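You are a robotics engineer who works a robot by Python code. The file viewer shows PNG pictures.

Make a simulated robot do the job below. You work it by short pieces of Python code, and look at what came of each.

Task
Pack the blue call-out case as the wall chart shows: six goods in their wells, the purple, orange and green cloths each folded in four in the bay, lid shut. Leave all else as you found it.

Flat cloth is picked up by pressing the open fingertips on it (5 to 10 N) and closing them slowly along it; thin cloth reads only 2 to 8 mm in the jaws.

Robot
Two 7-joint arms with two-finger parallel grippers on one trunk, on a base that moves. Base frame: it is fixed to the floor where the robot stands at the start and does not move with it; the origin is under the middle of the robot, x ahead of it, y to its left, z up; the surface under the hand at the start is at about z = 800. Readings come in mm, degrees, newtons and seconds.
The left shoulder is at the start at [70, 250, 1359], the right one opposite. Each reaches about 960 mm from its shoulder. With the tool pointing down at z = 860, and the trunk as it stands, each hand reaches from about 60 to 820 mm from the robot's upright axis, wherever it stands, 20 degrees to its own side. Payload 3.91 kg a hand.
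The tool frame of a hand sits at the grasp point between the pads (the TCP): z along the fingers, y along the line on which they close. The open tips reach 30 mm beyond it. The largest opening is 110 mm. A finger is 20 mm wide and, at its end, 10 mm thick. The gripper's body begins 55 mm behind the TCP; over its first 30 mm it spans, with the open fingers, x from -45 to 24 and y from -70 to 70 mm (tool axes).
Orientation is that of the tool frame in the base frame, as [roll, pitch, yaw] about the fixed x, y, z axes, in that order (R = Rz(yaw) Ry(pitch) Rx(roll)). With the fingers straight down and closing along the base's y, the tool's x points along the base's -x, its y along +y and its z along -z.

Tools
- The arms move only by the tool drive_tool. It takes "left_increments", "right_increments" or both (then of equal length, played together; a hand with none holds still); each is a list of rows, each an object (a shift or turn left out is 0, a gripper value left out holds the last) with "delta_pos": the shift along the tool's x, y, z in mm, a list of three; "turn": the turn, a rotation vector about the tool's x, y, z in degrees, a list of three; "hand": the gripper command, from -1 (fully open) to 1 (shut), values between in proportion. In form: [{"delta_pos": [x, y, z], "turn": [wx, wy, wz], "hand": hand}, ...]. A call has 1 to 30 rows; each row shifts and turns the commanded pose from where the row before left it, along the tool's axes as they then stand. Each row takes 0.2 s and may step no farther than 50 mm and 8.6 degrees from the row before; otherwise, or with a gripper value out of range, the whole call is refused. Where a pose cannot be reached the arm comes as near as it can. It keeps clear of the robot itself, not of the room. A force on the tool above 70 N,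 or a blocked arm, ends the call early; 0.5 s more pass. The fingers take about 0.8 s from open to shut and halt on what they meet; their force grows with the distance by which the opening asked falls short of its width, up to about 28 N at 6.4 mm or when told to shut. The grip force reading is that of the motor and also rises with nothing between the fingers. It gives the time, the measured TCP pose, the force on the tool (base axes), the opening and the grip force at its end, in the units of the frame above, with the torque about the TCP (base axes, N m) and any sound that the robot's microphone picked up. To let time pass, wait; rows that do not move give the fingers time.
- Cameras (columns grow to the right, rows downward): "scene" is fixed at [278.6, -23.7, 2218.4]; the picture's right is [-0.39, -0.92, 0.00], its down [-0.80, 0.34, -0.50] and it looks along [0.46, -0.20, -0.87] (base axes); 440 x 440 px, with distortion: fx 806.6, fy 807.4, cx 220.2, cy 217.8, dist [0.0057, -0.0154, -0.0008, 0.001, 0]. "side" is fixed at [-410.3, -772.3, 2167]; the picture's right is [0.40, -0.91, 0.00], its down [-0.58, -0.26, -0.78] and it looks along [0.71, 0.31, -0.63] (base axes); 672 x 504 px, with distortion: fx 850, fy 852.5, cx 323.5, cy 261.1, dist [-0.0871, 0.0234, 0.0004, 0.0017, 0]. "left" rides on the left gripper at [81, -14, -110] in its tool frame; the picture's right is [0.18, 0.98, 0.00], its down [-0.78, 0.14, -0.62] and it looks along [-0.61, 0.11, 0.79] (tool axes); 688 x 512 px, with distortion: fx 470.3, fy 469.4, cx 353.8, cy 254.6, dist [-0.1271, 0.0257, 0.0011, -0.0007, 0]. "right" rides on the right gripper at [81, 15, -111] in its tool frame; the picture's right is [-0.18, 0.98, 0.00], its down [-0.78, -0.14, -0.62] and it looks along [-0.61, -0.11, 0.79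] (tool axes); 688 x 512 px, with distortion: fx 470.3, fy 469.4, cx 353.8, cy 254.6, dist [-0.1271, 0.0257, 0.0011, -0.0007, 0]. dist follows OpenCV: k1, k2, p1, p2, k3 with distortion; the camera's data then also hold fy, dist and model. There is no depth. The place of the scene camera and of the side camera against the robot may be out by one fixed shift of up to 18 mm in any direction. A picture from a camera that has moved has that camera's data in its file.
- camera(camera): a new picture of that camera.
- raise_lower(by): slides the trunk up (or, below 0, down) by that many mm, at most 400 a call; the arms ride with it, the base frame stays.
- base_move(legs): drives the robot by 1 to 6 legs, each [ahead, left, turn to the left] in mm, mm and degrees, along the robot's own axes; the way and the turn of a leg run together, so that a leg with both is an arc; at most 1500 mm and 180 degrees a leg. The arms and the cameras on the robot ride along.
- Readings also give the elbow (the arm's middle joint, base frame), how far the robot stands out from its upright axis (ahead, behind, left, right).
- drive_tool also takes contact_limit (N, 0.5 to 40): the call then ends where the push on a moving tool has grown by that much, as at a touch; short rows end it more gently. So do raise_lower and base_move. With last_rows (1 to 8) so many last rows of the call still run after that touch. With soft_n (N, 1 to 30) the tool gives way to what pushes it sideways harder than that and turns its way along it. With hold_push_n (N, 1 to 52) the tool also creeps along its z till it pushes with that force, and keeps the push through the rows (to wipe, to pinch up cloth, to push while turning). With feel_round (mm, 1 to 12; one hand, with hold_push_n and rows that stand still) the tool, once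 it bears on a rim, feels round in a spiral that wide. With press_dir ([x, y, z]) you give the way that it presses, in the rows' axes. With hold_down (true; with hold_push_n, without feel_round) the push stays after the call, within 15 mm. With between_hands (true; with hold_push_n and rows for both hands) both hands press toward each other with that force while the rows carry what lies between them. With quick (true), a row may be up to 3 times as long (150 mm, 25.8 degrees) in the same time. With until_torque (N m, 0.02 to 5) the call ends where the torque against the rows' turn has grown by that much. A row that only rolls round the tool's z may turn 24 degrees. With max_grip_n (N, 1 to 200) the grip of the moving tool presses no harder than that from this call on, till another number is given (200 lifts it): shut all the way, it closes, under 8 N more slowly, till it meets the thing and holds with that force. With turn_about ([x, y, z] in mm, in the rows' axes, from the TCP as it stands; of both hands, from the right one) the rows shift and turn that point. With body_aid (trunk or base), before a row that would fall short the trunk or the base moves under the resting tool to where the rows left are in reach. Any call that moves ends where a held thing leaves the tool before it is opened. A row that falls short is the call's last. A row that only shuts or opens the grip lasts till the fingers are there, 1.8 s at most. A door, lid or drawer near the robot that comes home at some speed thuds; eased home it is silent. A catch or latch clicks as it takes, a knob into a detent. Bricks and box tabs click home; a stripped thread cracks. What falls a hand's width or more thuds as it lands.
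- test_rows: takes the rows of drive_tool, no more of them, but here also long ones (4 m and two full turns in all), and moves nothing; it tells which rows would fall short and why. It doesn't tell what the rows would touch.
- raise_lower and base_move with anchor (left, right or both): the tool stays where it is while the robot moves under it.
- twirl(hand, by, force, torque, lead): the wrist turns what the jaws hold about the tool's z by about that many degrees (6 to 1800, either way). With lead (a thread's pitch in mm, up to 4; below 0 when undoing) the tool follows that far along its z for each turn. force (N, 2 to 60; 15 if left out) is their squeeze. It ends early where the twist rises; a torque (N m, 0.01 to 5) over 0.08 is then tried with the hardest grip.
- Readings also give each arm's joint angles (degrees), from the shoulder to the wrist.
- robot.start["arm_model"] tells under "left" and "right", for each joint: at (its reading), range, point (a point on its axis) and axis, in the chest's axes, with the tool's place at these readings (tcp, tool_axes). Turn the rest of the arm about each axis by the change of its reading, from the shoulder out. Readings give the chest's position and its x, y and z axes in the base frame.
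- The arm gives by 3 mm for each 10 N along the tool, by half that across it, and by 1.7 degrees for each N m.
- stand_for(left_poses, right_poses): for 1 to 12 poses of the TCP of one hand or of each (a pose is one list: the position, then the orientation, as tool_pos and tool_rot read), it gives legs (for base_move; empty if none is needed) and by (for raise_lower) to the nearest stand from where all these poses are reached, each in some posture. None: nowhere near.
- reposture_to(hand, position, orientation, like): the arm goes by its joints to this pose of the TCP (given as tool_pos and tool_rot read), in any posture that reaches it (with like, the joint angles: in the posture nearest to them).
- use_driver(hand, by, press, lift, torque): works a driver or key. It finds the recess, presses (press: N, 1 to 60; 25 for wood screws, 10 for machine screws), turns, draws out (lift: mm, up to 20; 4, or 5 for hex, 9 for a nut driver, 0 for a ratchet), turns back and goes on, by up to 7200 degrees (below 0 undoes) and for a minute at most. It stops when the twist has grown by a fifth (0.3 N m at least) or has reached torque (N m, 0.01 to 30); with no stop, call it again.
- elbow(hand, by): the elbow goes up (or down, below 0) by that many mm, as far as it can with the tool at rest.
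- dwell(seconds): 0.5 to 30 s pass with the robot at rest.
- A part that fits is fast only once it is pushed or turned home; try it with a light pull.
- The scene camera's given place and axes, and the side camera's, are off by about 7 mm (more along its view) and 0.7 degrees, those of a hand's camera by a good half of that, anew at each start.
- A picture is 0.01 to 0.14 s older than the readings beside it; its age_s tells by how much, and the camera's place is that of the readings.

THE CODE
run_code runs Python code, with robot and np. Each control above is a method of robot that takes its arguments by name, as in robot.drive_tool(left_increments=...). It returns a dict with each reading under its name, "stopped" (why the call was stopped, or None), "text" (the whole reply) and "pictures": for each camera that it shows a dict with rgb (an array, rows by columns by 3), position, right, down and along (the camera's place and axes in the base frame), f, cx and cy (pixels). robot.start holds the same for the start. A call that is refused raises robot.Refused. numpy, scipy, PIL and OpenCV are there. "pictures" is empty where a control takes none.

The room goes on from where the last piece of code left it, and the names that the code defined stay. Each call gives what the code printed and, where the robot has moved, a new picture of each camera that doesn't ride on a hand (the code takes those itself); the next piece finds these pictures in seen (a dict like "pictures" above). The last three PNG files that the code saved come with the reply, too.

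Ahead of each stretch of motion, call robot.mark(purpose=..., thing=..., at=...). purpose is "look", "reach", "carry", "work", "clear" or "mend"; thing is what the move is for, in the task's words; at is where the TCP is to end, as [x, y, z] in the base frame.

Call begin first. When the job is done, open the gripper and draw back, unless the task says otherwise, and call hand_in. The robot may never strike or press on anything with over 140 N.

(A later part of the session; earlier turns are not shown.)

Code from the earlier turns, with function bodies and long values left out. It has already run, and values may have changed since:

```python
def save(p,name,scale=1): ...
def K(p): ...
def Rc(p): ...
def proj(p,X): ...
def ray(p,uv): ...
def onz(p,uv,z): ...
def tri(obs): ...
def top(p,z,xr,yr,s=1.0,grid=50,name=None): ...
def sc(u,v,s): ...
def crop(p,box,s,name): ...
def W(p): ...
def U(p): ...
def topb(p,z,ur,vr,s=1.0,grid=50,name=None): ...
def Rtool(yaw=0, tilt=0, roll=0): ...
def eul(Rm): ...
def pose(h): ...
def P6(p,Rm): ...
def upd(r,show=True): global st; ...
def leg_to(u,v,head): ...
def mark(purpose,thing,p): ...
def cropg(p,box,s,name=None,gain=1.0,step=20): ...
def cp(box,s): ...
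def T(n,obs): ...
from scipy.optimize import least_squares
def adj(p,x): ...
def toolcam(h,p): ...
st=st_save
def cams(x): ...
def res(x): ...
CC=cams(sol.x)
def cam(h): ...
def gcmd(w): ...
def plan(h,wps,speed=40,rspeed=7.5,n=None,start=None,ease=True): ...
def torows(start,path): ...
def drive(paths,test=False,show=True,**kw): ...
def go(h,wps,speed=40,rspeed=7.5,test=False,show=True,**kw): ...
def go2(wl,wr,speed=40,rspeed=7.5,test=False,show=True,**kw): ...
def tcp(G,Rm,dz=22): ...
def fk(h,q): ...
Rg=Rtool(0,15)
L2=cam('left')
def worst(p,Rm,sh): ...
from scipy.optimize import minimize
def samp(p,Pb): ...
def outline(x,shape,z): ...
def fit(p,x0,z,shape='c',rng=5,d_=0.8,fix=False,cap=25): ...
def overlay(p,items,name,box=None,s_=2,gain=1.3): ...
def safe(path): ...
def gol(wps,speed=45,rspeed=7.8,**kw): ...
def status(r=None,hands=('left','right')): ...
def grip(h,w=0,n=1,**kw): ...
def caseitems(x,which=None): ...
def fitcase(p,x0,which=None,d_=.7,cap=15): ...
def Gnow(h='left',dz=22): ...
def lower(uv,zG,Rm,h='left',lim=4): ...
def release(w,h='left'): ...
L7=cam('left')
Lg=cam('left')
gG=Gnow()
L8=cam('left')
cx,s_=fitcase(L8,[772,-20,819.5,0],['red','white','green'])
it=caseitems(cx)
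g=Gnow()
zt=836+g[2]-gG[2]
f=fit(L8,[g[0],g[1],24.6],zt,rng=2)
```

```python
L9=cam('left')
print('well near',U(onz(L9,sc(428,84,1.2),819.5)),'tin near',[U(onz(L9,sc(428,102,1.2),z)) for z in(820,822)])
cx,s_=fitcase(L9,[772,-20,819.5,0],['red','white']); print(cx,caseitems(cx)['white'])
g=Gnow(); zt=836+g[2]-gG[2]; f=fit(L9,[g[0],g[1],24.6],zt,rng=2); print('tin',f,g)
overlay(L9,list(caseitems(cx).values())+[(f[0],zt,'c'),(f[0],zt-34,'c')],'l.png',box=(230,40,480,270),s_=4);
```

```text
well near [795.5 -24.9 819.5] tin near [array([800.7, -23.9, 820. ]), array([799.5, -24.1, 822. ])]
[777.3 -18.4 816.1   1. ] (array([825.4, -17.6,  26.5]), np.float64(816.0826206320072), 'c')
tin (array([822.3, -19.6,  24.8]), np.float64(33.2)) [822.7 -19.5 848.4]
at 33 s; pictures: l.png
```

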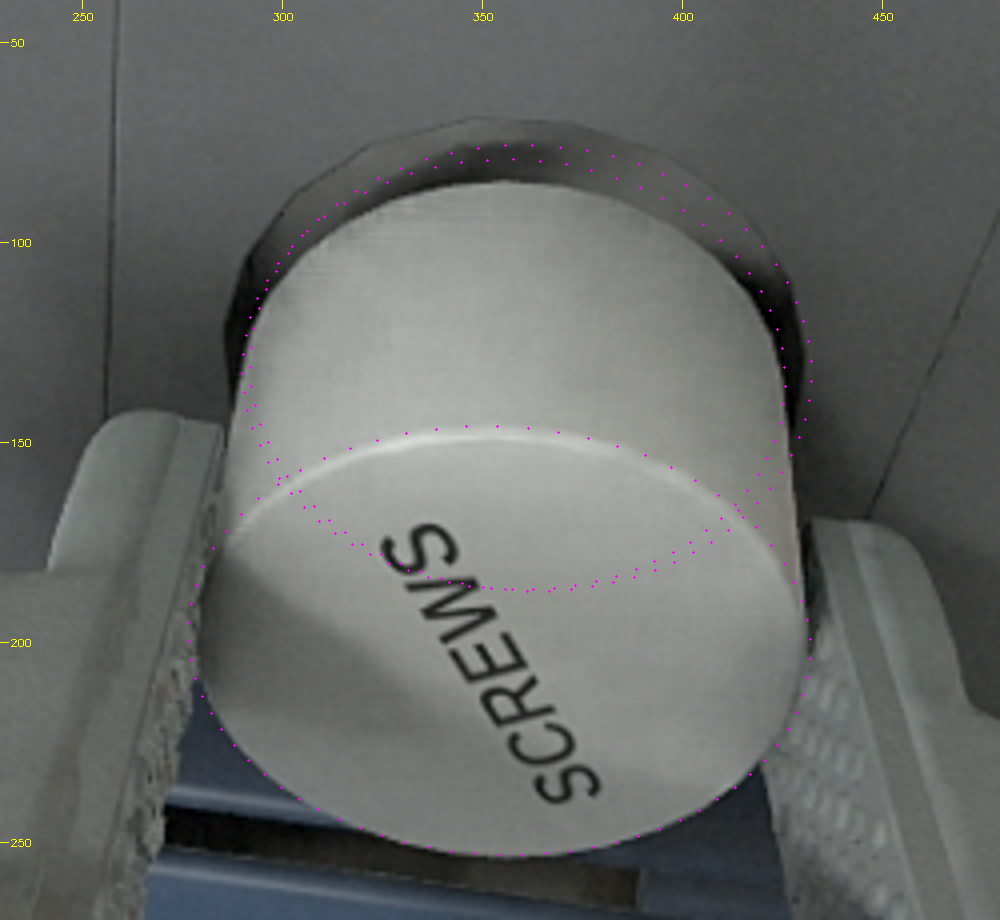

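```python
mark('mend','screw tin',tcp((820.3,-19.7,833),Rg))
r=go('left',[(tcp((820.3,-19.7,848.5),Rg),Rg),(tcp((820.3,-19.7,829.5),Rg),Rg)],speed=6,contact_limit=4)
save(cam('left'),'l.png',1.2)
```

```text
STOPPED: stopped in row 6 (left hand): the force on the tool changed by as much as was asked; the commanded pose now lies on the row's line, as far along as the tool got
left tcp [814.8 -19.3 855.2] G [820.4 -19.3 833.9] z [0.26, 0.0, -0.97] w 48.6 gf 17.9 F [-0.1 -0.9 -0.7] elb [ 419.1  116.4 1081. ] q [63, 28, -65, 56, 57, -72, 26] chest z 1239.5
at 34 s; pictures: scene, side, l.png
```

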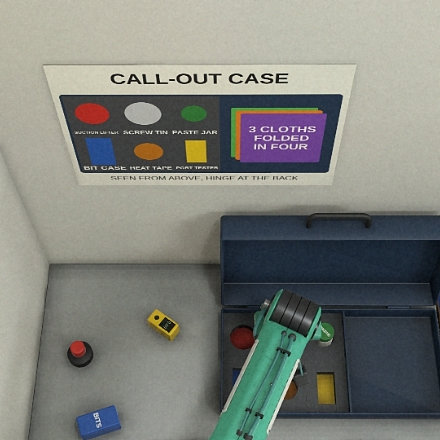

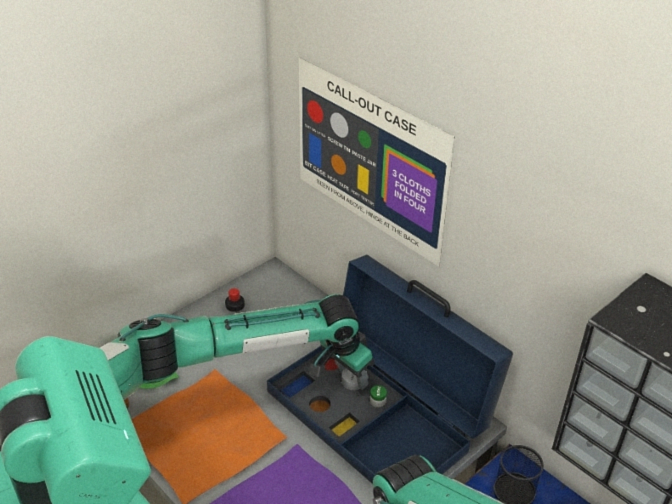

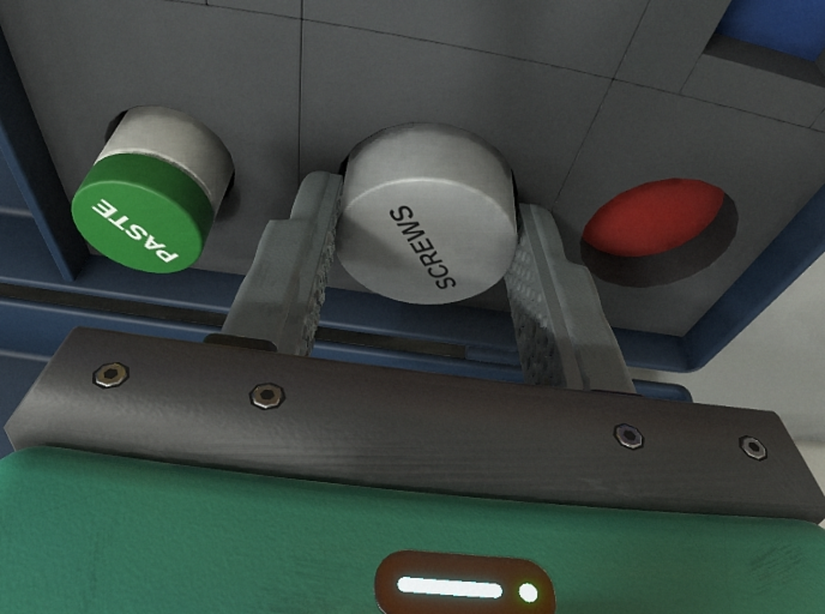

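```python
mark('clear','screw tin',tcp((815,-19,880),Rg))
release(58)
Rl=Rtool(40,25); g=Gnow()
mark('reach','suction lifter',tcp((790,352,875),Rl))
wp=[(tcp((g[0]-3,g[1],875),Rg),Rg,58),(tcp((780,190,905),Rtool(22,21)),Rtool(22,21),52),(tcp((784,347,878),Rl),Rl,48)]
r=gol(wp,test=True); assert 'every row is in reach' in r['text']
gol(wp)
L10=cam('left')
for z in(844,847,850): print(z,fit(L10,[790,352,12.6],z))
save(L10,'l.png',1.5)
```

```text
left tcp [813.9 -19.1 855.1] G [819.5 -19.1 833.8] z [0.26, 0.0, -0.97] w 58.6 gf 0.0 F [-0.  -0.7 -0.1] elb [ 417.6  116.9 1081. ] q [63, 28, -65, 56, 57, -72, 26] chest z 1239.6
max reach 731 worst elbow v 250
13 rows: every row is in reach
max reach 731 worst elbow v 250
left tcp [778.2 340.7 897. ] G [785.4 346.6 877.1] z [0.33, 0.27, -0.91] w 49.6 gf 0.0 F [-0.2 -1.1  0.1] elb [ 348.2  230.9 1116. ] q [62, 47, -57, 45, 54, -64, 38] chest z 1239.8
844 (array([794. , 357.1,  12.9]), np.float64(25.6))
847 (array([791.6, 354.5,  12.6]), np.float64(25.9))
850 (array([789.1, 352. ,  12.3]), np.float64(26.1))
at 39 s; pictures: scene, side, l.png
```

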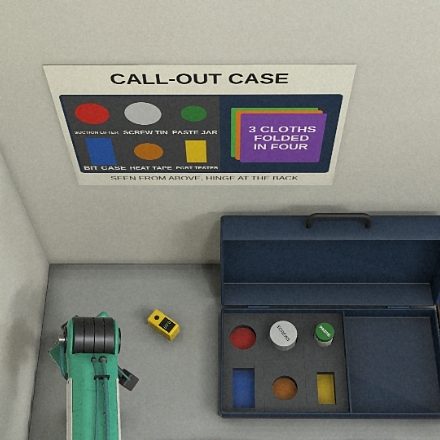

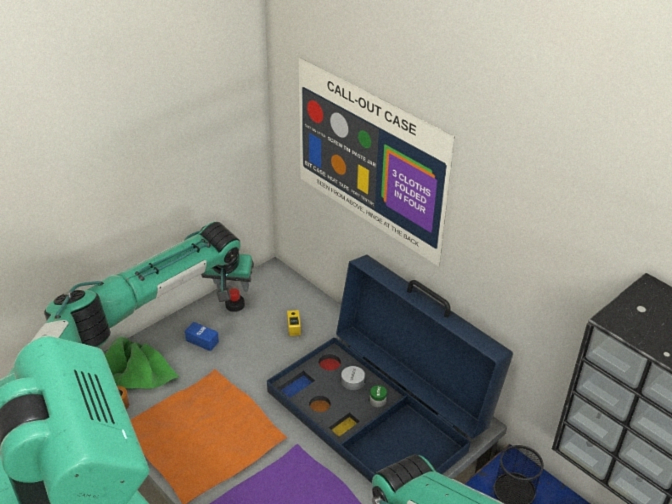

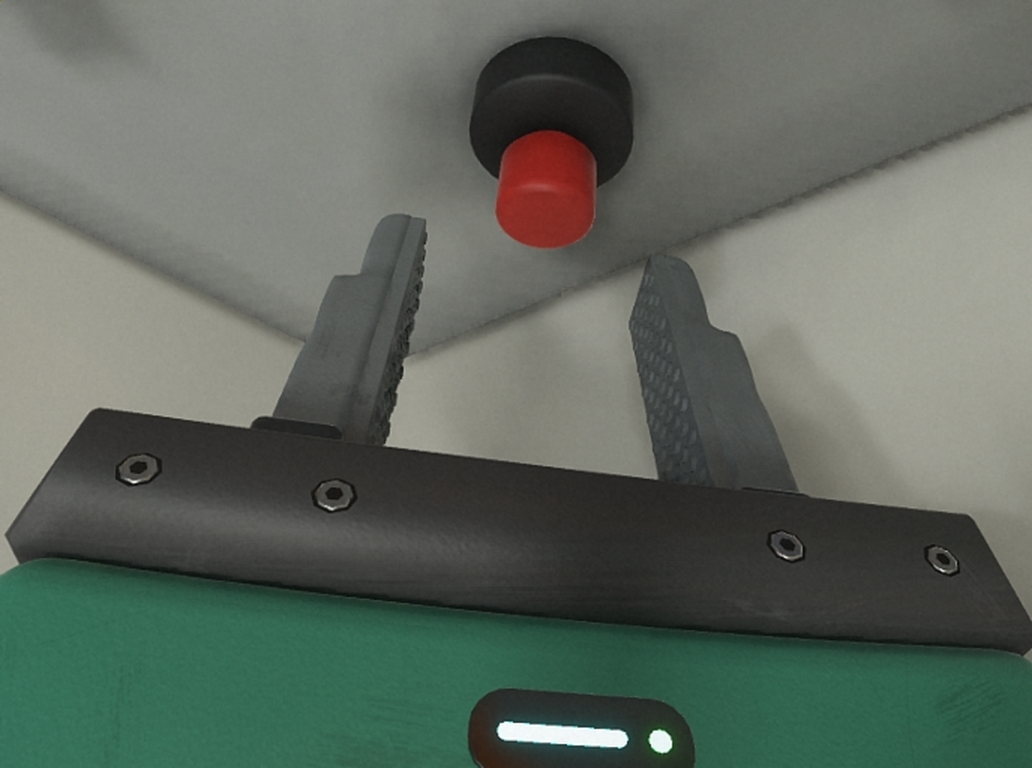

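```python
gol([(tcp((789.5,352.5,858),Rl),Rl),(tcp((790.3,353.2,839),Rl),Rl,42)],speed=18,show=False)
grip('left',0,max_grip_n=20)
Lg=cam('left'); gG=Gnow()
for z in(846,848,850): print(z,fit(Lg,[790.5,353.5,12.6],z,rng=2))
print('foot near',[U(onz(L10,sc(553,37,1.5),z)) for z in(801,803)])
save(Lg,'a.png',1.2)
assert 20<st['left_gripper_width']<28
Rl0=Rtool(0,25)
mark('carry','suction lifter',tcp((820,54,843),Rl0))
gol([(tcp((786,335,893),Rl),Rl),(tcp((795,170,905),Rtool(15,25)),Rtool(15,25)),(tcp((819,54,878),Rl0),Rl0)],speed=40)
L11=cam('left'); 
overlay(L11,list(caseitems(np.array([772,-19.6,819.5,-.1])).values()),'l.png',s_=1.7);
```

```text
max reach 749 worst elbow v 231
left tcp [782.9 347.4 859.4] G [790.1 353.4 839.5] z [0.33, 0.27, -0.91] w 24.3 gf 16.8 F [-0.4 -1.1 -0.4] elb [ 362.7  209.7 1103. ] q [61, 43, -57, 36, 54, -59, 35] chest z 1239.8
846 (array([792. , 355.2,  12.5]), np.float64(25.6))
848 (array([789.8, 352.9,  12.2]), np.float64(25.8))
850 (array([789. , 351.2,  11. ]), np.float64(24.8))
foot near [array([779.5, 339.4, 801. ]), array([778.5, 338.4, 803. ])]
max reach 740 worst elbow v 251
left tcp [809.8  54.4 897.7] G [819.1  54.4 877.8] z [0.42, 0.0, -0.91] w 24.3 gf 16.2 F [ 0.4 -0.6 -0.4] elb [ 378.4  184.  1090. ] q [60, 39, -62, 67, 55, -66, 26] chest z 1240.3
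at 45 s; pictures: scene, side, a.png, l.png
```

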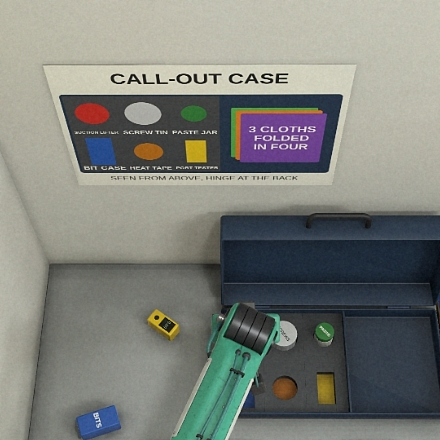

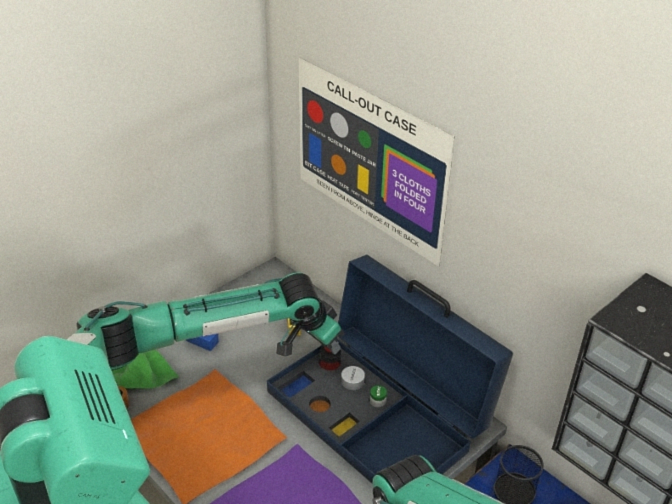

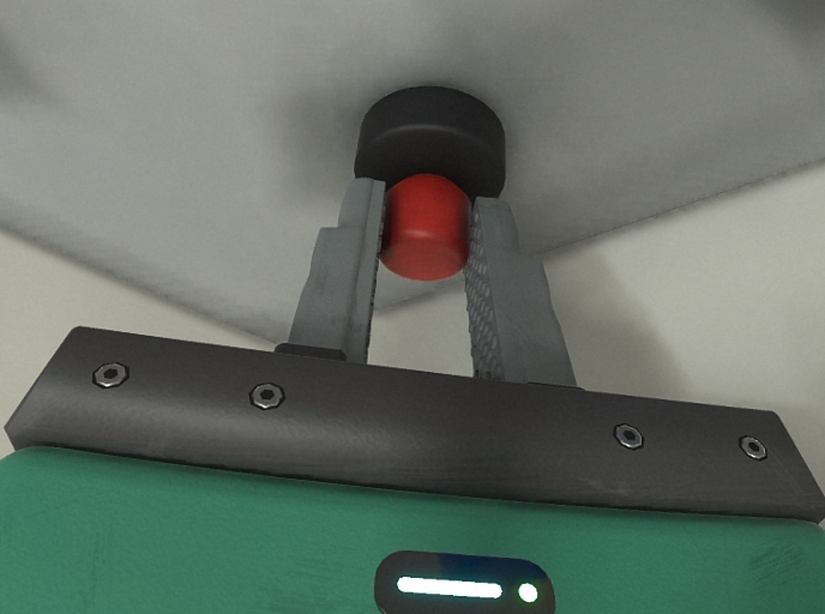

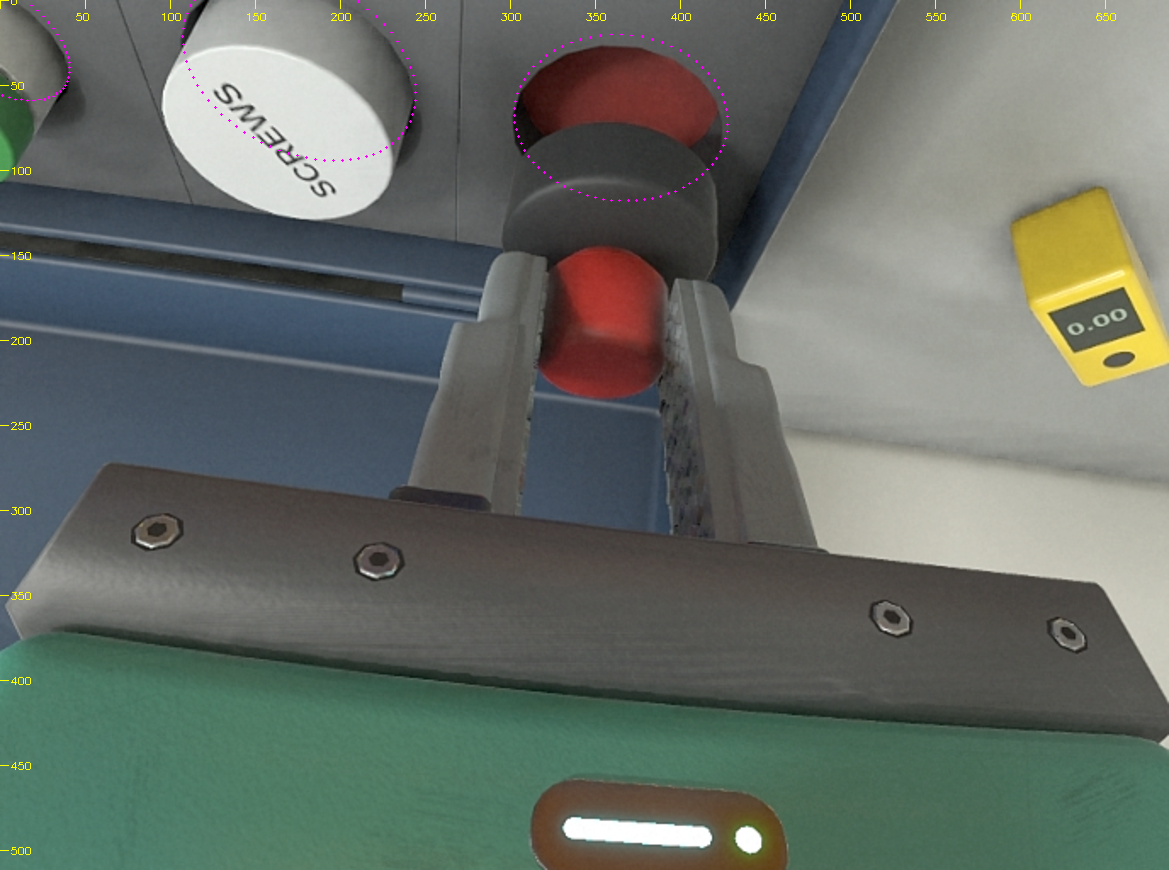

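```python
def circ(p,pts,z,s_,r=None):
    X=U(onz(p,[sc(x,y,s_) for x,y in pts],z))[:,:2]
    f=least_squares(lambda c_:np.linalg.norm(X-c_[:2],axis=1)-(r or c_[2]),np.r_[X.mean(0)+[10,0],20]); return f.x,np.round(np.abs(f.fun).max(),1)
def arcfit(p,x0,z,a0=100,a1=260,rng=4,r=None,d_=.6,cap=15):
    an=np.radians(np.linspace(a0,a1,50)); nn=np.stack([np.cos(an),np.sin(an),0*an],1)
    def sc_(x):
        Pn=np.array([x[0],x[1],z])+(r or x[2])*nn; A,o1=samp(p,Pn+d_*nn); C_,o2=samp(p,Pn-d_*nn)
        return -np.mean(cap*np.log1p(np.linalg.norm(A-C_,axis=1)/cap)*(o1&o2))
    x0=np.array(x0,float); b_=min((sc_(x0+[du,dv,dr]),du,dv,dr) for du in np.arange(-rng,rng+.1,.5) for dv in np.arange(-rng,rng+.1,.5) for dr in(-1.5,-1,-.5,0,.5))
    x=x0+b_[1:]; r_=minimize(sc_,x,method='Nelder-Mead',options={'initial_simplex':np.vstack([x,x+np.eye(3)*.4]),'xatol':.02}); return r_.x,round(-r_.fun,1)
g=Gnow()
fw=arcfit(L11,[821,54,24],819.5,80,280); print('well',fw)
fo=arcfit(L11,[g[0],g[1],21.5],g[2]-37.5,110,250); print('foot',fo,arcfit(L11,[g[0],g[1],21.5],g[2]-37.5,110,250,r=21.5),g)
print('red in L2',fit(L2,[821,54,24],819.5),'tin well',arcfit(L8,[821,-20,26.5],819.5,80,280),'tin foot',arcfit(L8,[819,-20,24.5],873.1-27.3,110,250,r=24.4))
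overlay(L11,[(fw[0],819.5,'c'),(fo[0],g[2]-37.5,'c')],'l.png',box=(260,0,470,200),s_=5);
```

```text
well (array([823. ,  54.2,  24.6]), np.float64(22.1))
foot (array([824. ,  54.6,  23.1]), np.float64(17.6)) (array([822.1,  54.2,  20.3]), np.float64(15.4)) [819.1  54.4 877.8]
red in L2 (array([820.8,  54.8,  23.9]), np.float64(13.8)) tin well (array([821.9, -19.9,  26.7]), np.float64(14.4)) tin foot (array([820.5, -20.1,  23.2]), np.float64(30.8))
at 45 s; pictures: l.png
```

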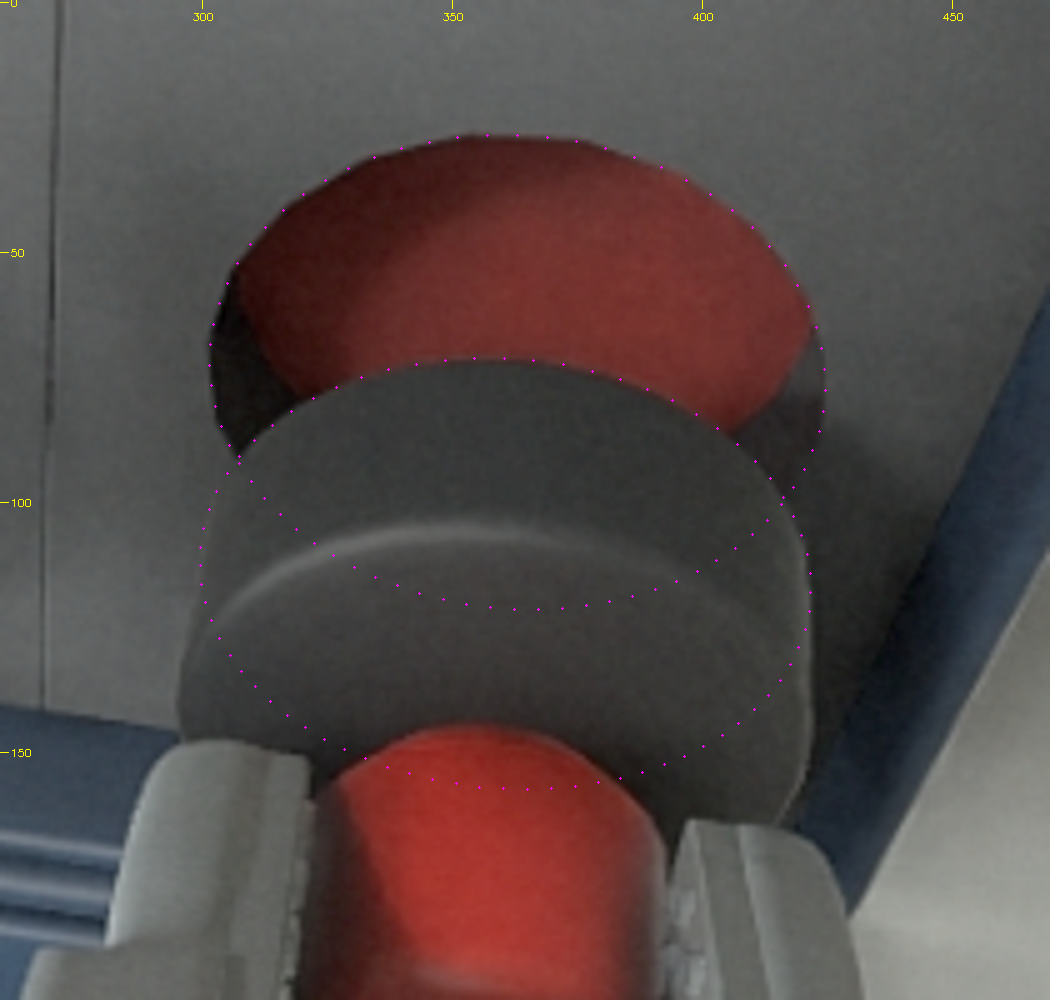

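```python
r=lower((818.8,54.2),839.5,Rl0)
save(cam('left'),'l.png',1.2)
```

```text
STOPPED: stopped in row 5 (left hand): the force on the tool changed by as much as was asked; the commanded pose now lies on the row's line, as far along as the tool got
left tcp [809.6  54.3 877.7] G [818.9  54.3 857.8] z [0.42, -0.0, -0.91] w 24.6 gf 16.4 F [-0.3 -1.1 -0.7] elb [ 377.6  180.2 1081.1] q [59, 38, -62, 66, 54, -64, 25] chest z 1240.3
at 47 s; pictures: scene, side, l.png
```

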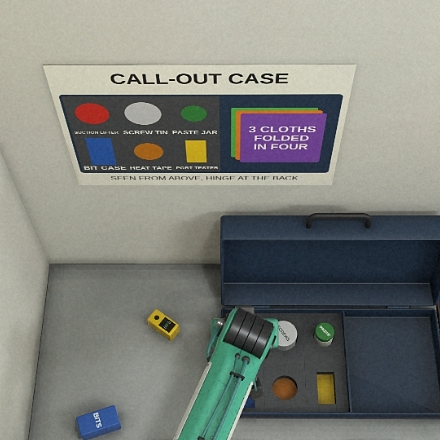

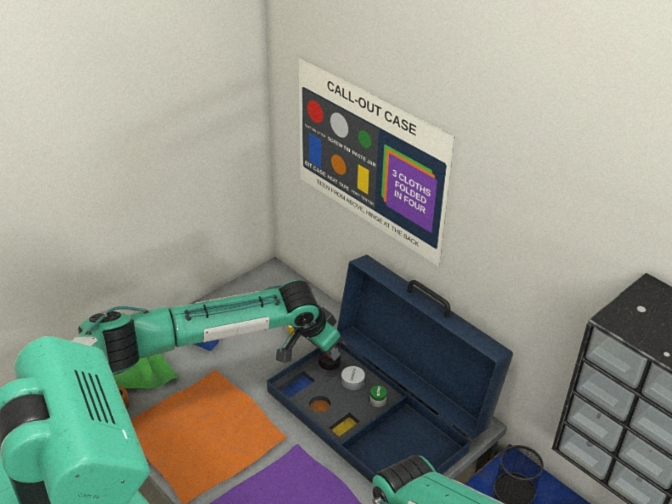

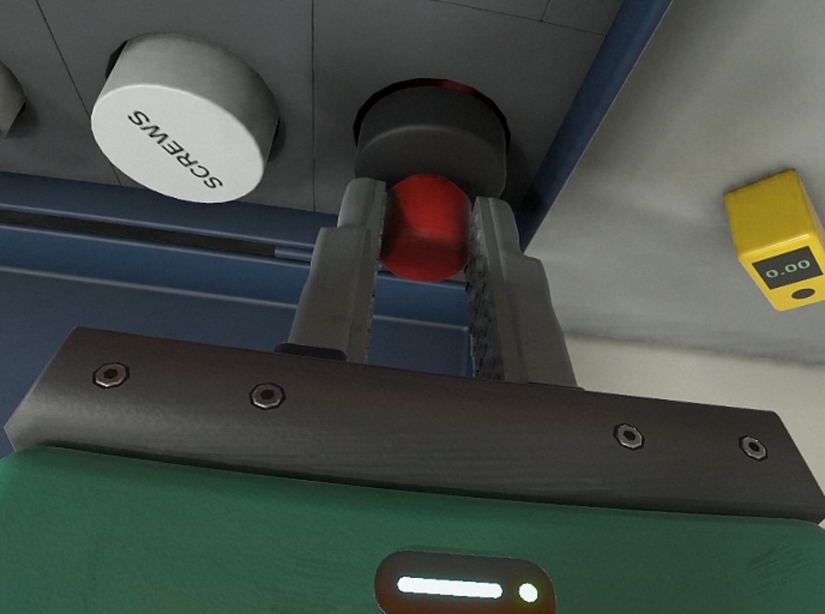

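```python
L12=cam('left')
fw=arcfit(L12,[823,54,24.6],819.5,100,260,rng=1); fo=arcfit(L12,[824,54.5,23],820.3,110,250,rng=1); print(fw,fo)
cropg(L12,(280,50,440,190),7,'l.png',2.0); print(st['left_moment'])
```

```text
(array([823.2,  54.1,  24.6]), np.float64(27.4)) (array([824. ,  54.5,  23.3]), np.float64(17.3))
[0.1, -0.1, 0.05]
at 47 s; pictures: l.png
```

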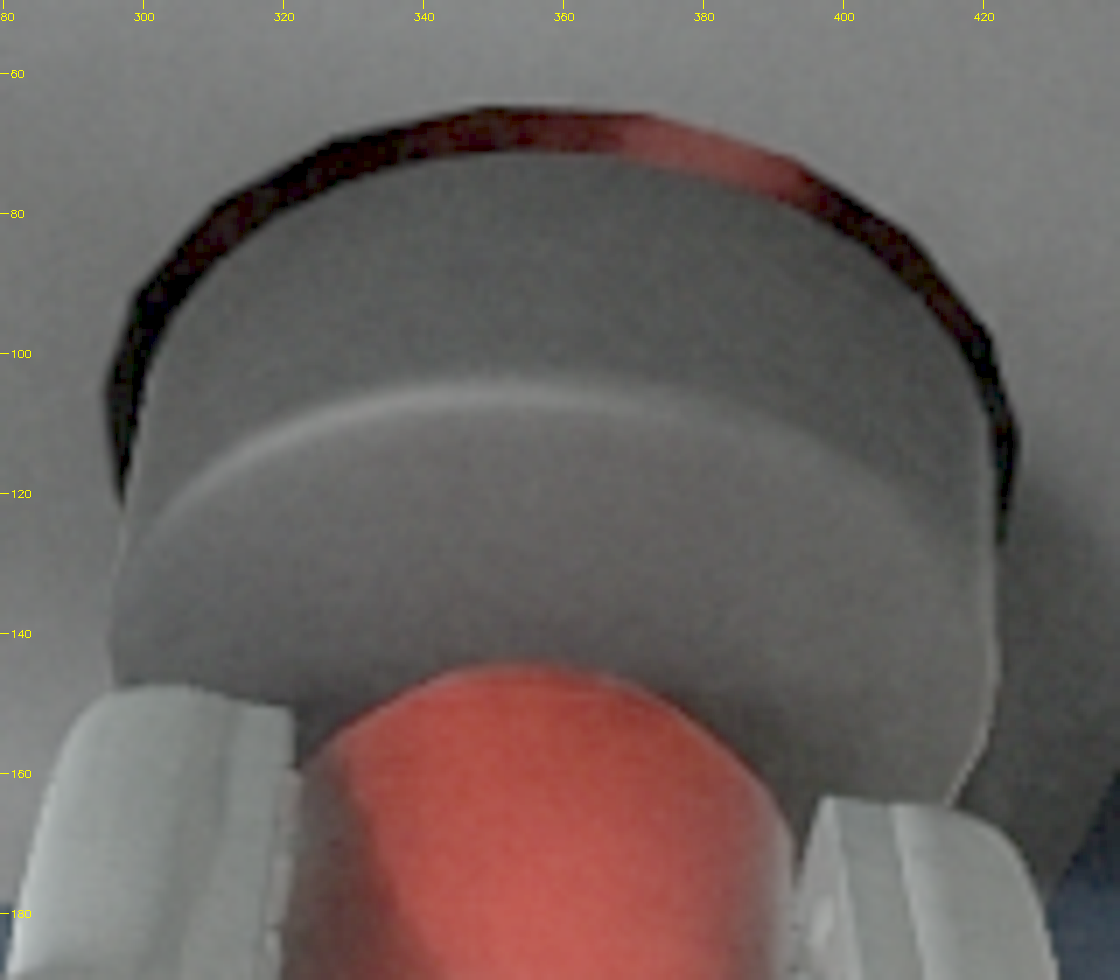

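```python
mark('mend','suction lifter',tcp((817.4,54,843),Rl0))
r=go('left',[(tcp((817.3,54,857.8),Rl0),Rl0),(tcp((817.3,54,839.5),Rl0),Rl0)],speed=6,contact_limit=5)
save(cam('left'),'l.png',1.2)
```

```text
STOPPED: stopped in row 6 (left hand): the force on the tool changed by as much as was asked; the commanded pose now lies on the row's line, as far along as the tool got
left tcp [807.7  53.7 864.6] G [817.   53.8 844.7] z [0.42, 0.0, -0.91] w 24.6 gf 16.5 F [ 0.1 -1.   0.8] elb [ 375.5  177.3 1074.8] q [58, 37, -62, 65, 54, -63, 26] chest z 1240.2
at 49 s; pictures: scene, side, l.png
```

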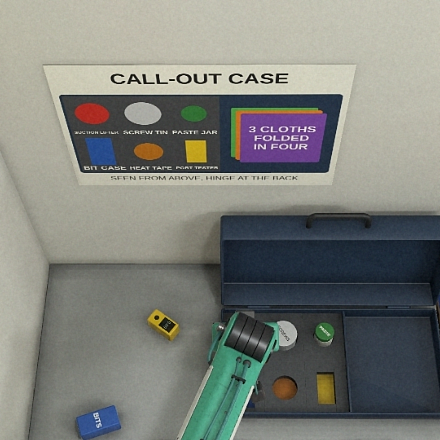

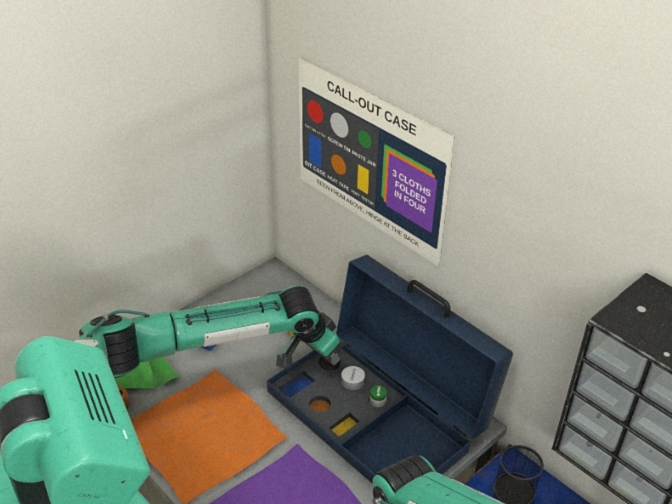

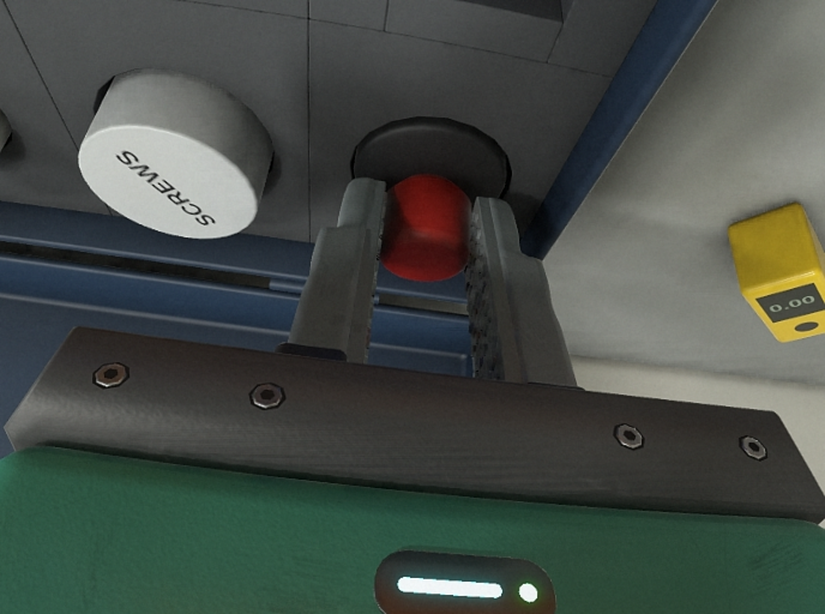

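```python
mark('clear','suction lifter',tcp((812,54,885),Rl0))
release(36)
Rt=Rtool(52.7,25); g=Gnow()
mark('reach','port tester',tcp((838,197,868),Rt))
wp=[(tcp((g[0]-6,g[1],882),Rl0),Rl0,36),(tcp((815,135,895),Rtool(28,25)),Rtool(28,25),46),(tcp((838,197,868),Rt),Rt,46)]
r=gol(wp,test=True); assert 'every row is in reach' in r['text']
gol(wp)
L13=cam('left')
for z in(832,834,836): print(z,fit(L13,[842.5,202.7,54,26,52.7],z,'r',rng=3))
f=fit(L13,[842.5,202.7,54,26,52.7],834,'r',rng=3); overlay(L13,[(f[0],834,'r')],'l.png',box=(230,0,480,270),s_=4);
```

```text
left tcp [807.7  54.5 863.9] G [816.9  54.5 844. ] z [0.42, 0.0, -0.91] w 36.5 gf 0.1 F [ 0.1 -0.8  0.1] elb [ 375.5  177.3 1074.8] q [58, 38, -62, 65, 54, -63, 26] chest z 1240.2
max reach 739 worst elbow v 206
10 rows: every row is in reach
max reach 739 worst elbow v 206
left tcp [832.2 188.9 888.1] G [837.8 196.2 868.1] z [0.25, 0.33, -0.91] w 46.4 gf 0.1 F [ 0.2 -0.9 -0.2] elb [ 411.7  146.1 1102. ] q [65, 32, -58, 42, 41, -73, 63] chest z 1240.2
832 (array([846.1, 203.4,  54.6,  27.2,  53.3]), np.float64(36.6))
834 (array([844.9, 201.5,  53.7,  26.7,  53.3]), np.float64(36.7))
836 (array([843.7, 199.6,  52.8,  26.3,  53.3]), np.float64(36.9))
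at 52 s; pictures: scene, side, l.png
```

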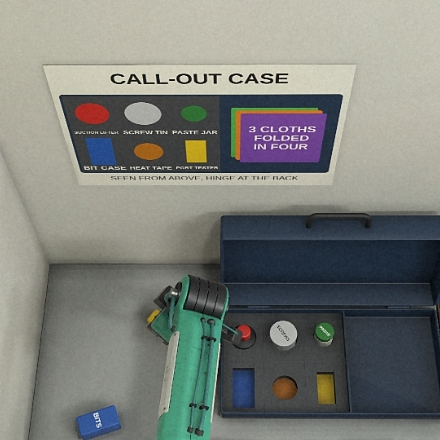

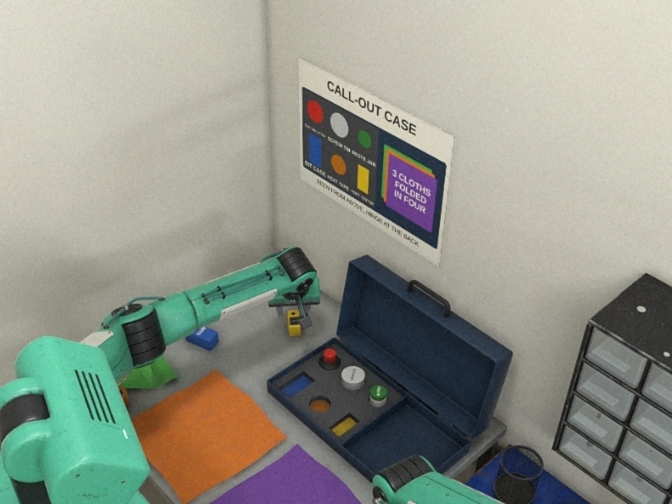

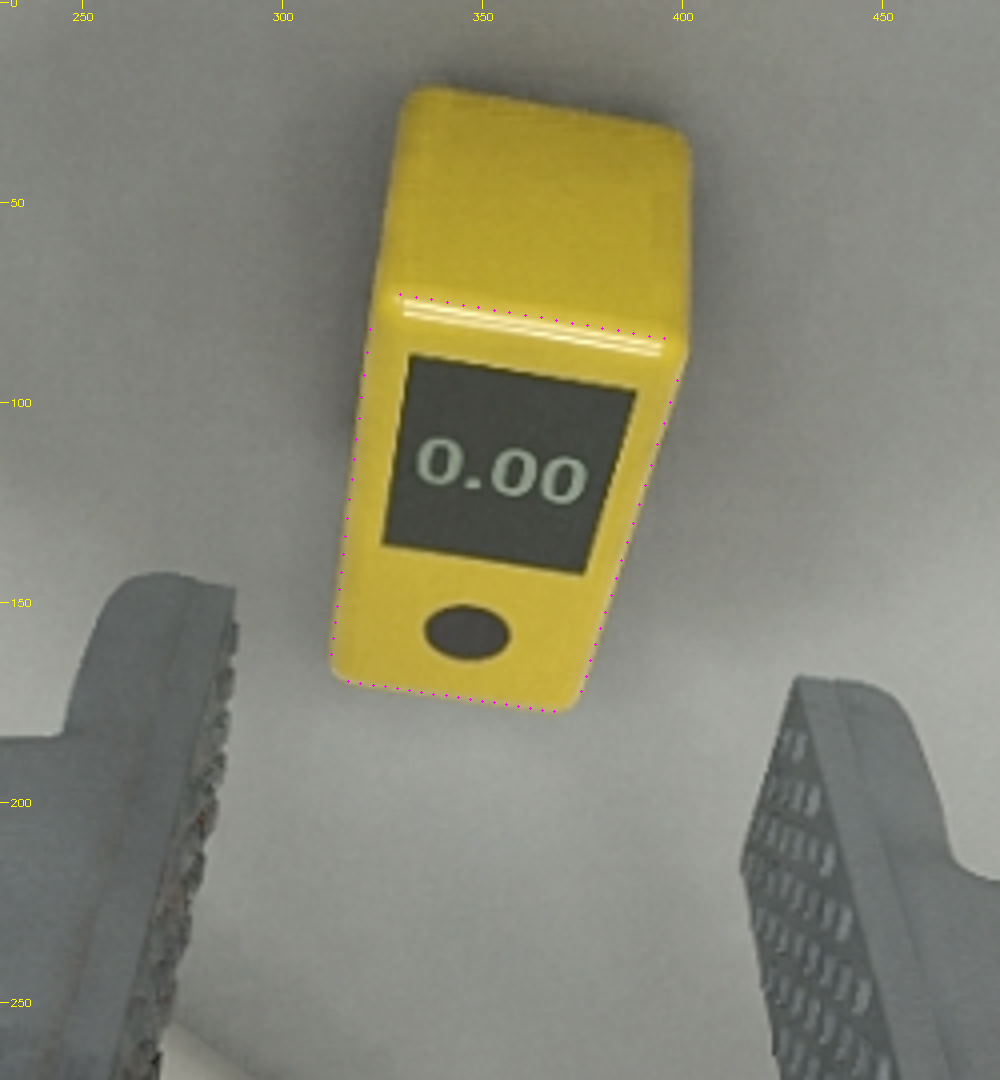

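```python
Rt=Rtool(53.2,25)
gol([(tcp((844.3,201,849),Rt),Rt),(tcp((845.3,202.2,828.5),Rt),Rt,42)],speed=18,show=False)
grip('left',0,max_grip_n=20)
Lg=cam('left'); gG=Gnow()
for z in(831,833,835): print(z,fit(Lg,[845.3,202.2,54,27,53],z,'r',rng=2))
save(Lg,'a.png',1.2)
assert 22<st['left_gripper_width']<30
mark('carry','port tester',tcp((723,-94,833),Rl0))
gol([(tcp((830,190,880),Rt),Rt),(tcp((750,50,895),Rtool(22,25)),Rtool(22,25)),(tcp((721,-94,862),Rl0),Rl0)],speed=42)
L14=cam('left'); 
overlay(L14,list(caseitems(np.array([772,-19.6,819.5,-.1])).values()),'l.png',s_=1.7);
```

```text
max reach 757 worst elbow v 143
left tcp [841.  194.4 848.1] G [846.6 202.  828.2] z [0.25, 0.35, -0.9] w 27.2 gf 17.1 F [-0.3 -1.1  0.5] elb [ 425.2  114.7 1095.1] q [65, 27, -58, 31, 40, -66, 60] chest z 1240.3
831 (array([848. , 204.7,  55.7,  26.8,  53.4]), np.float64(29.6))
833 (array([846.4, 202. ,  54.4,  26.2,  53.4]), np.float64(29.8))
835 (array([844.9, 199.3,  53.1,  25.5,  53.4]), np.float64(30.0))
max reach 747 worst elbow v 227
left tcp [712.4 -93.9 882.6] G [721.7 -94.  862.7] z [0.42, -0.0, -0.91] w 27.2 gf 16.4 F [ 0.1 -1.  -0.4] elb [ 369.3  171.2 1056.9] q [55, 36, -66, 91, 43, -75, 51] chest z 1241.4
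at 58 s; pictures: scene, side, a.png, l.png
```

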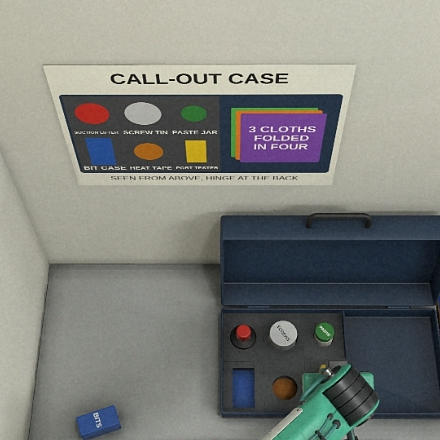

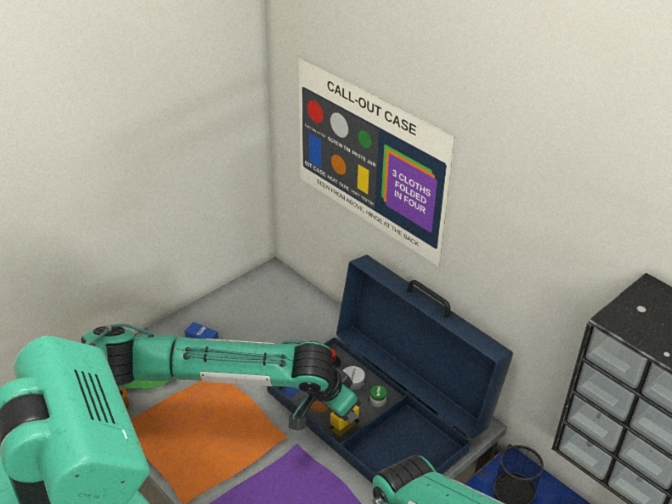

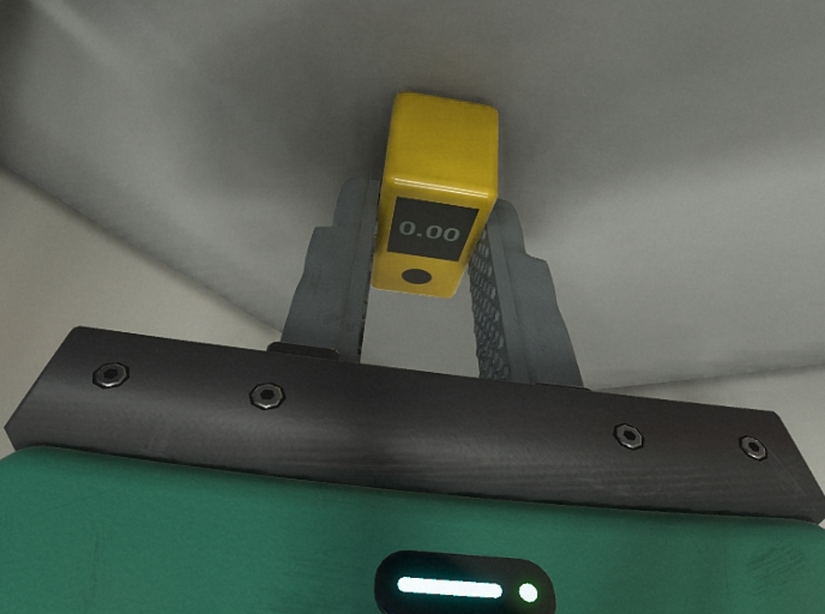

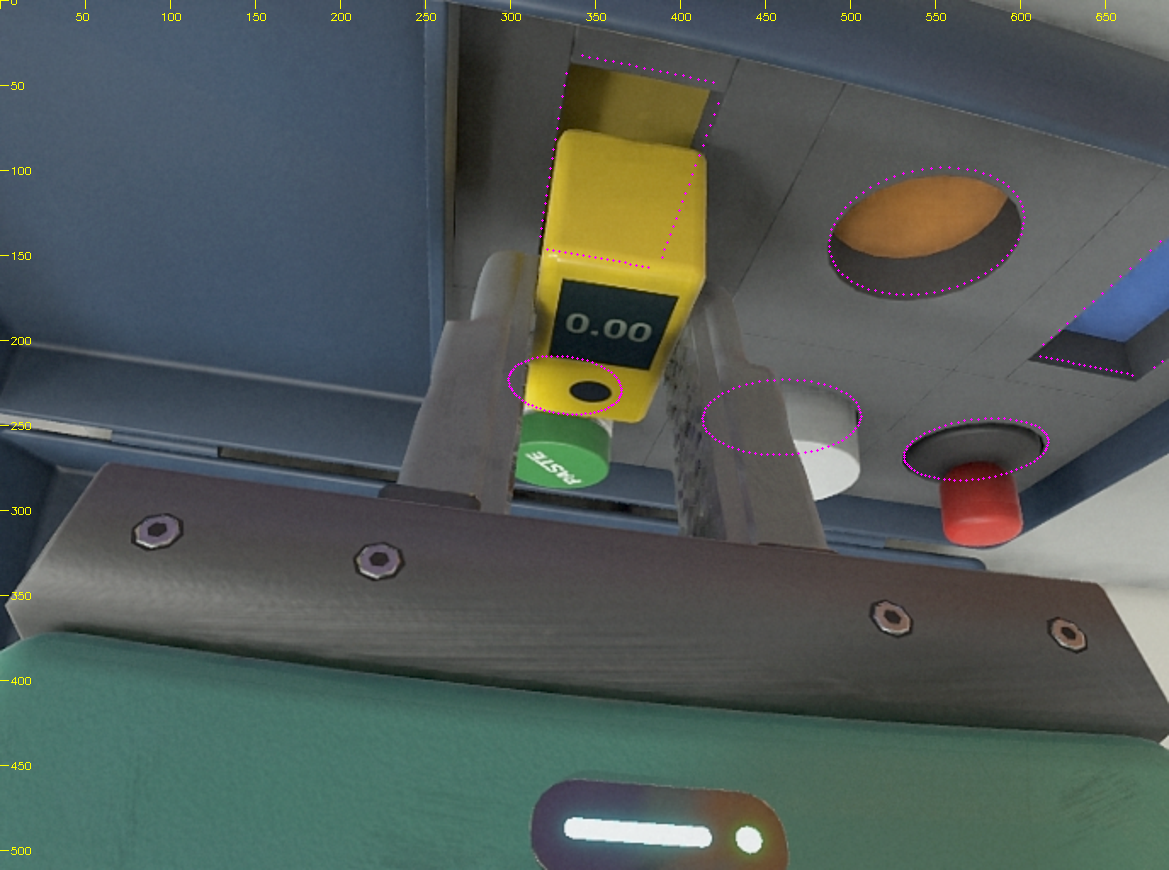

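```python
g=Gnow()
print('well',U(onz(L14,[sc(567,63,1.7),sc(640,77,1.7),sc(726,94,1.7)],819.5)))
print('foot',U(onz(L14,[sc(570,129,1.7),sc(635,137,1.7),sc(694,146,1.7)],g[2]-26.3)))
zt=832+g[2]-gG[2]; print(fit(L14,[g[0],g[1],55,26.5,0],zt,'r',rng=2),g)
print(fitcase(L14,[773,-19.6,819.5,0],['orange','yel','blue']))
```

```text
well [[ 696.6 -109.1  819.5]
 [ 696.6  -94.6  819.5]
 [ 696.5  -77.2  819.5]]
foot [[ 697.8 -106.6  836.4]
 [ 696.9  -94.6  836.4]
 [ 696.3  -83.5  836.4]]
(array([723.3, -94. ,  56.6,  26.7,   1.1]), np.float64(32.8)) [721.7 -94.  862.7]
(array([774.3, -19.1, 819.6,  -0.4]), np.float64(16.6))
at 58 s; pictures: none, as the robot has not moved
```

```python
Ry=Rtool(-0.8,25)
r=go('left',[(tcp((723.2,-93.2,853),Ry),Ry),(tcp((723.2,-93.2,829),Ry),Ry)],speed=6,contact_limit=4)
save(cam('left'),'l.png',1.2)
```

```text
STOPPED: stopped in row 8 (left hand): the force on the tool changed by as much as was asked; the commanded pose now lies on the row's line, as far along as the tool got
left tcp [713.7 -92.8 853.9] G [722.9 -92.8 833.9] z [0.42, -0.0, -0.91] w 27.2 gf 16.2 F [-0.1 -0.7  0.7] elb [ 366.2  166.6 1046.9] q [53, 36, -67, 88, 42, -72, 50] chest z 1241.3
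at 60 s; pictures: scene, side, l.png
```

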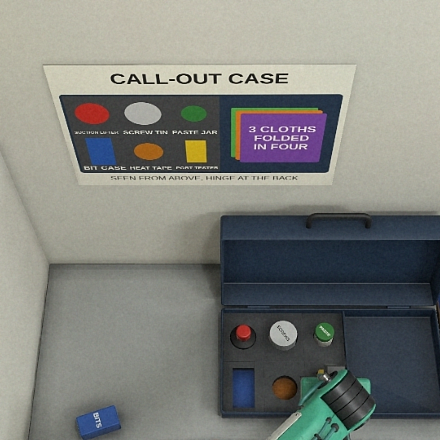

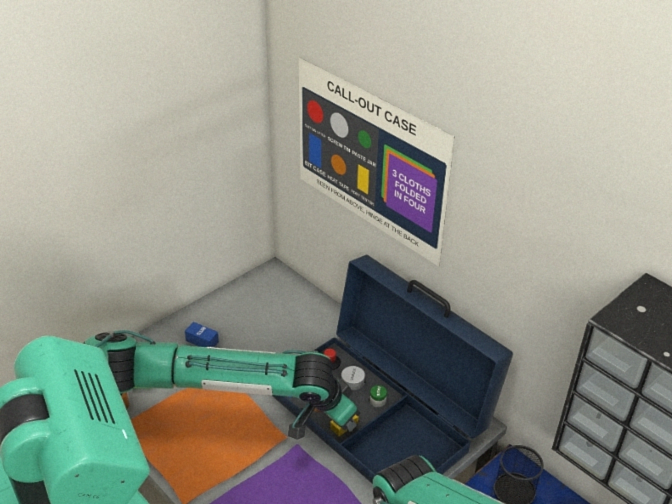

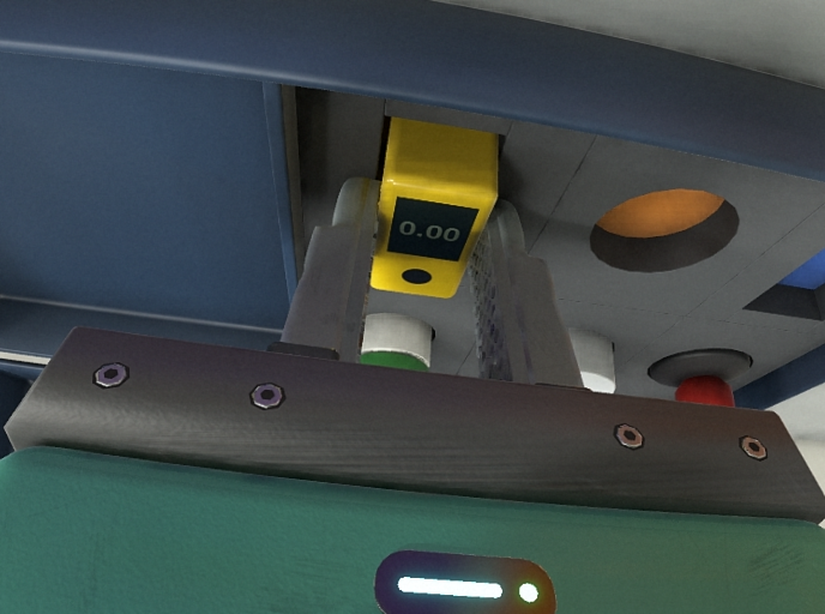

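```python
mark('clear','port tester',tcp((718,-93,875),Ry))
release(36)
Rb_=Rtool(108.6,15); g=Gnow()
print(fit(L2,[660,309,68,34,-71.4],833,'r'),fit(CC['L0'],[657,311,68,34,-71.4],831.5,'r'))
mark('reach','bit case',tcp((660,305,868),Rb_))
wp=[(tcp((g[0]-5,g[1],868),Ry),Ry,36),(tcp((690,120,900),Rtool(54,20)),Rtool(54,20),54),(tcp((661,303,870),Rb_),Rb_,54)]
r=gol(wp,test=True); assert 'every row is in reach' in r['text']
gol(wp)
L15=cam('left')
for z in(832,834,836): print(z,fit(L15,[660,309,68,34,108.6],z,'r',rng=5))
f=fit(L15,[660,309,68,34,108.6],834,'r',rng=5); overlay(L15,[(f[0],834,'r')],'l.png',s_=1.6);
```

```text
left tcp [713.7 -92.8 853.9] G [722.9 -92.9 833.9] z [0.42, -0.0, -0.91] w 36.2 gf 0.0 F [ 0.2 -0.8  0.7] elb [ 366.2  166.6 1046.9] q [53, 36, -67, 88, 42, -72, 50] chest z 1241.4
(array([662.2, 307.9,  65.9,  35.6, -71.7]), np.float64(7.6)) (array([657.8, 312. ,  68.7,  34.6, -71.5]), np.float64(18.3))
max reach 682 worst elbow v 274
18 rows: every row is in reach
max reach 682 worst elbow v 274
left tcp [663.9 297.7 891.3] G [662.1 303.1 870. ] z [-0.08, 0.25, -0.97] w 53.1 gf 0.0 F [ 0.2 -0.9  0.1] elb [ 305.   250.4 1085.1] q [50, 51, -44, 63, 49, -96, 110] chest z 1240.9
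832 (array([660. , 311.1,  68.8,  33.9, 108.2]), np.float64(26.4))
834 (array([661.4, 309.9,  67.8,  34.9, 108.5]), np.float64(28.4))
836 (array([662.1, 308.4,  66.9,  34.4, 108.5]), np.float64(28.6))
at 66 s; pictures: scene, side, l.png
```

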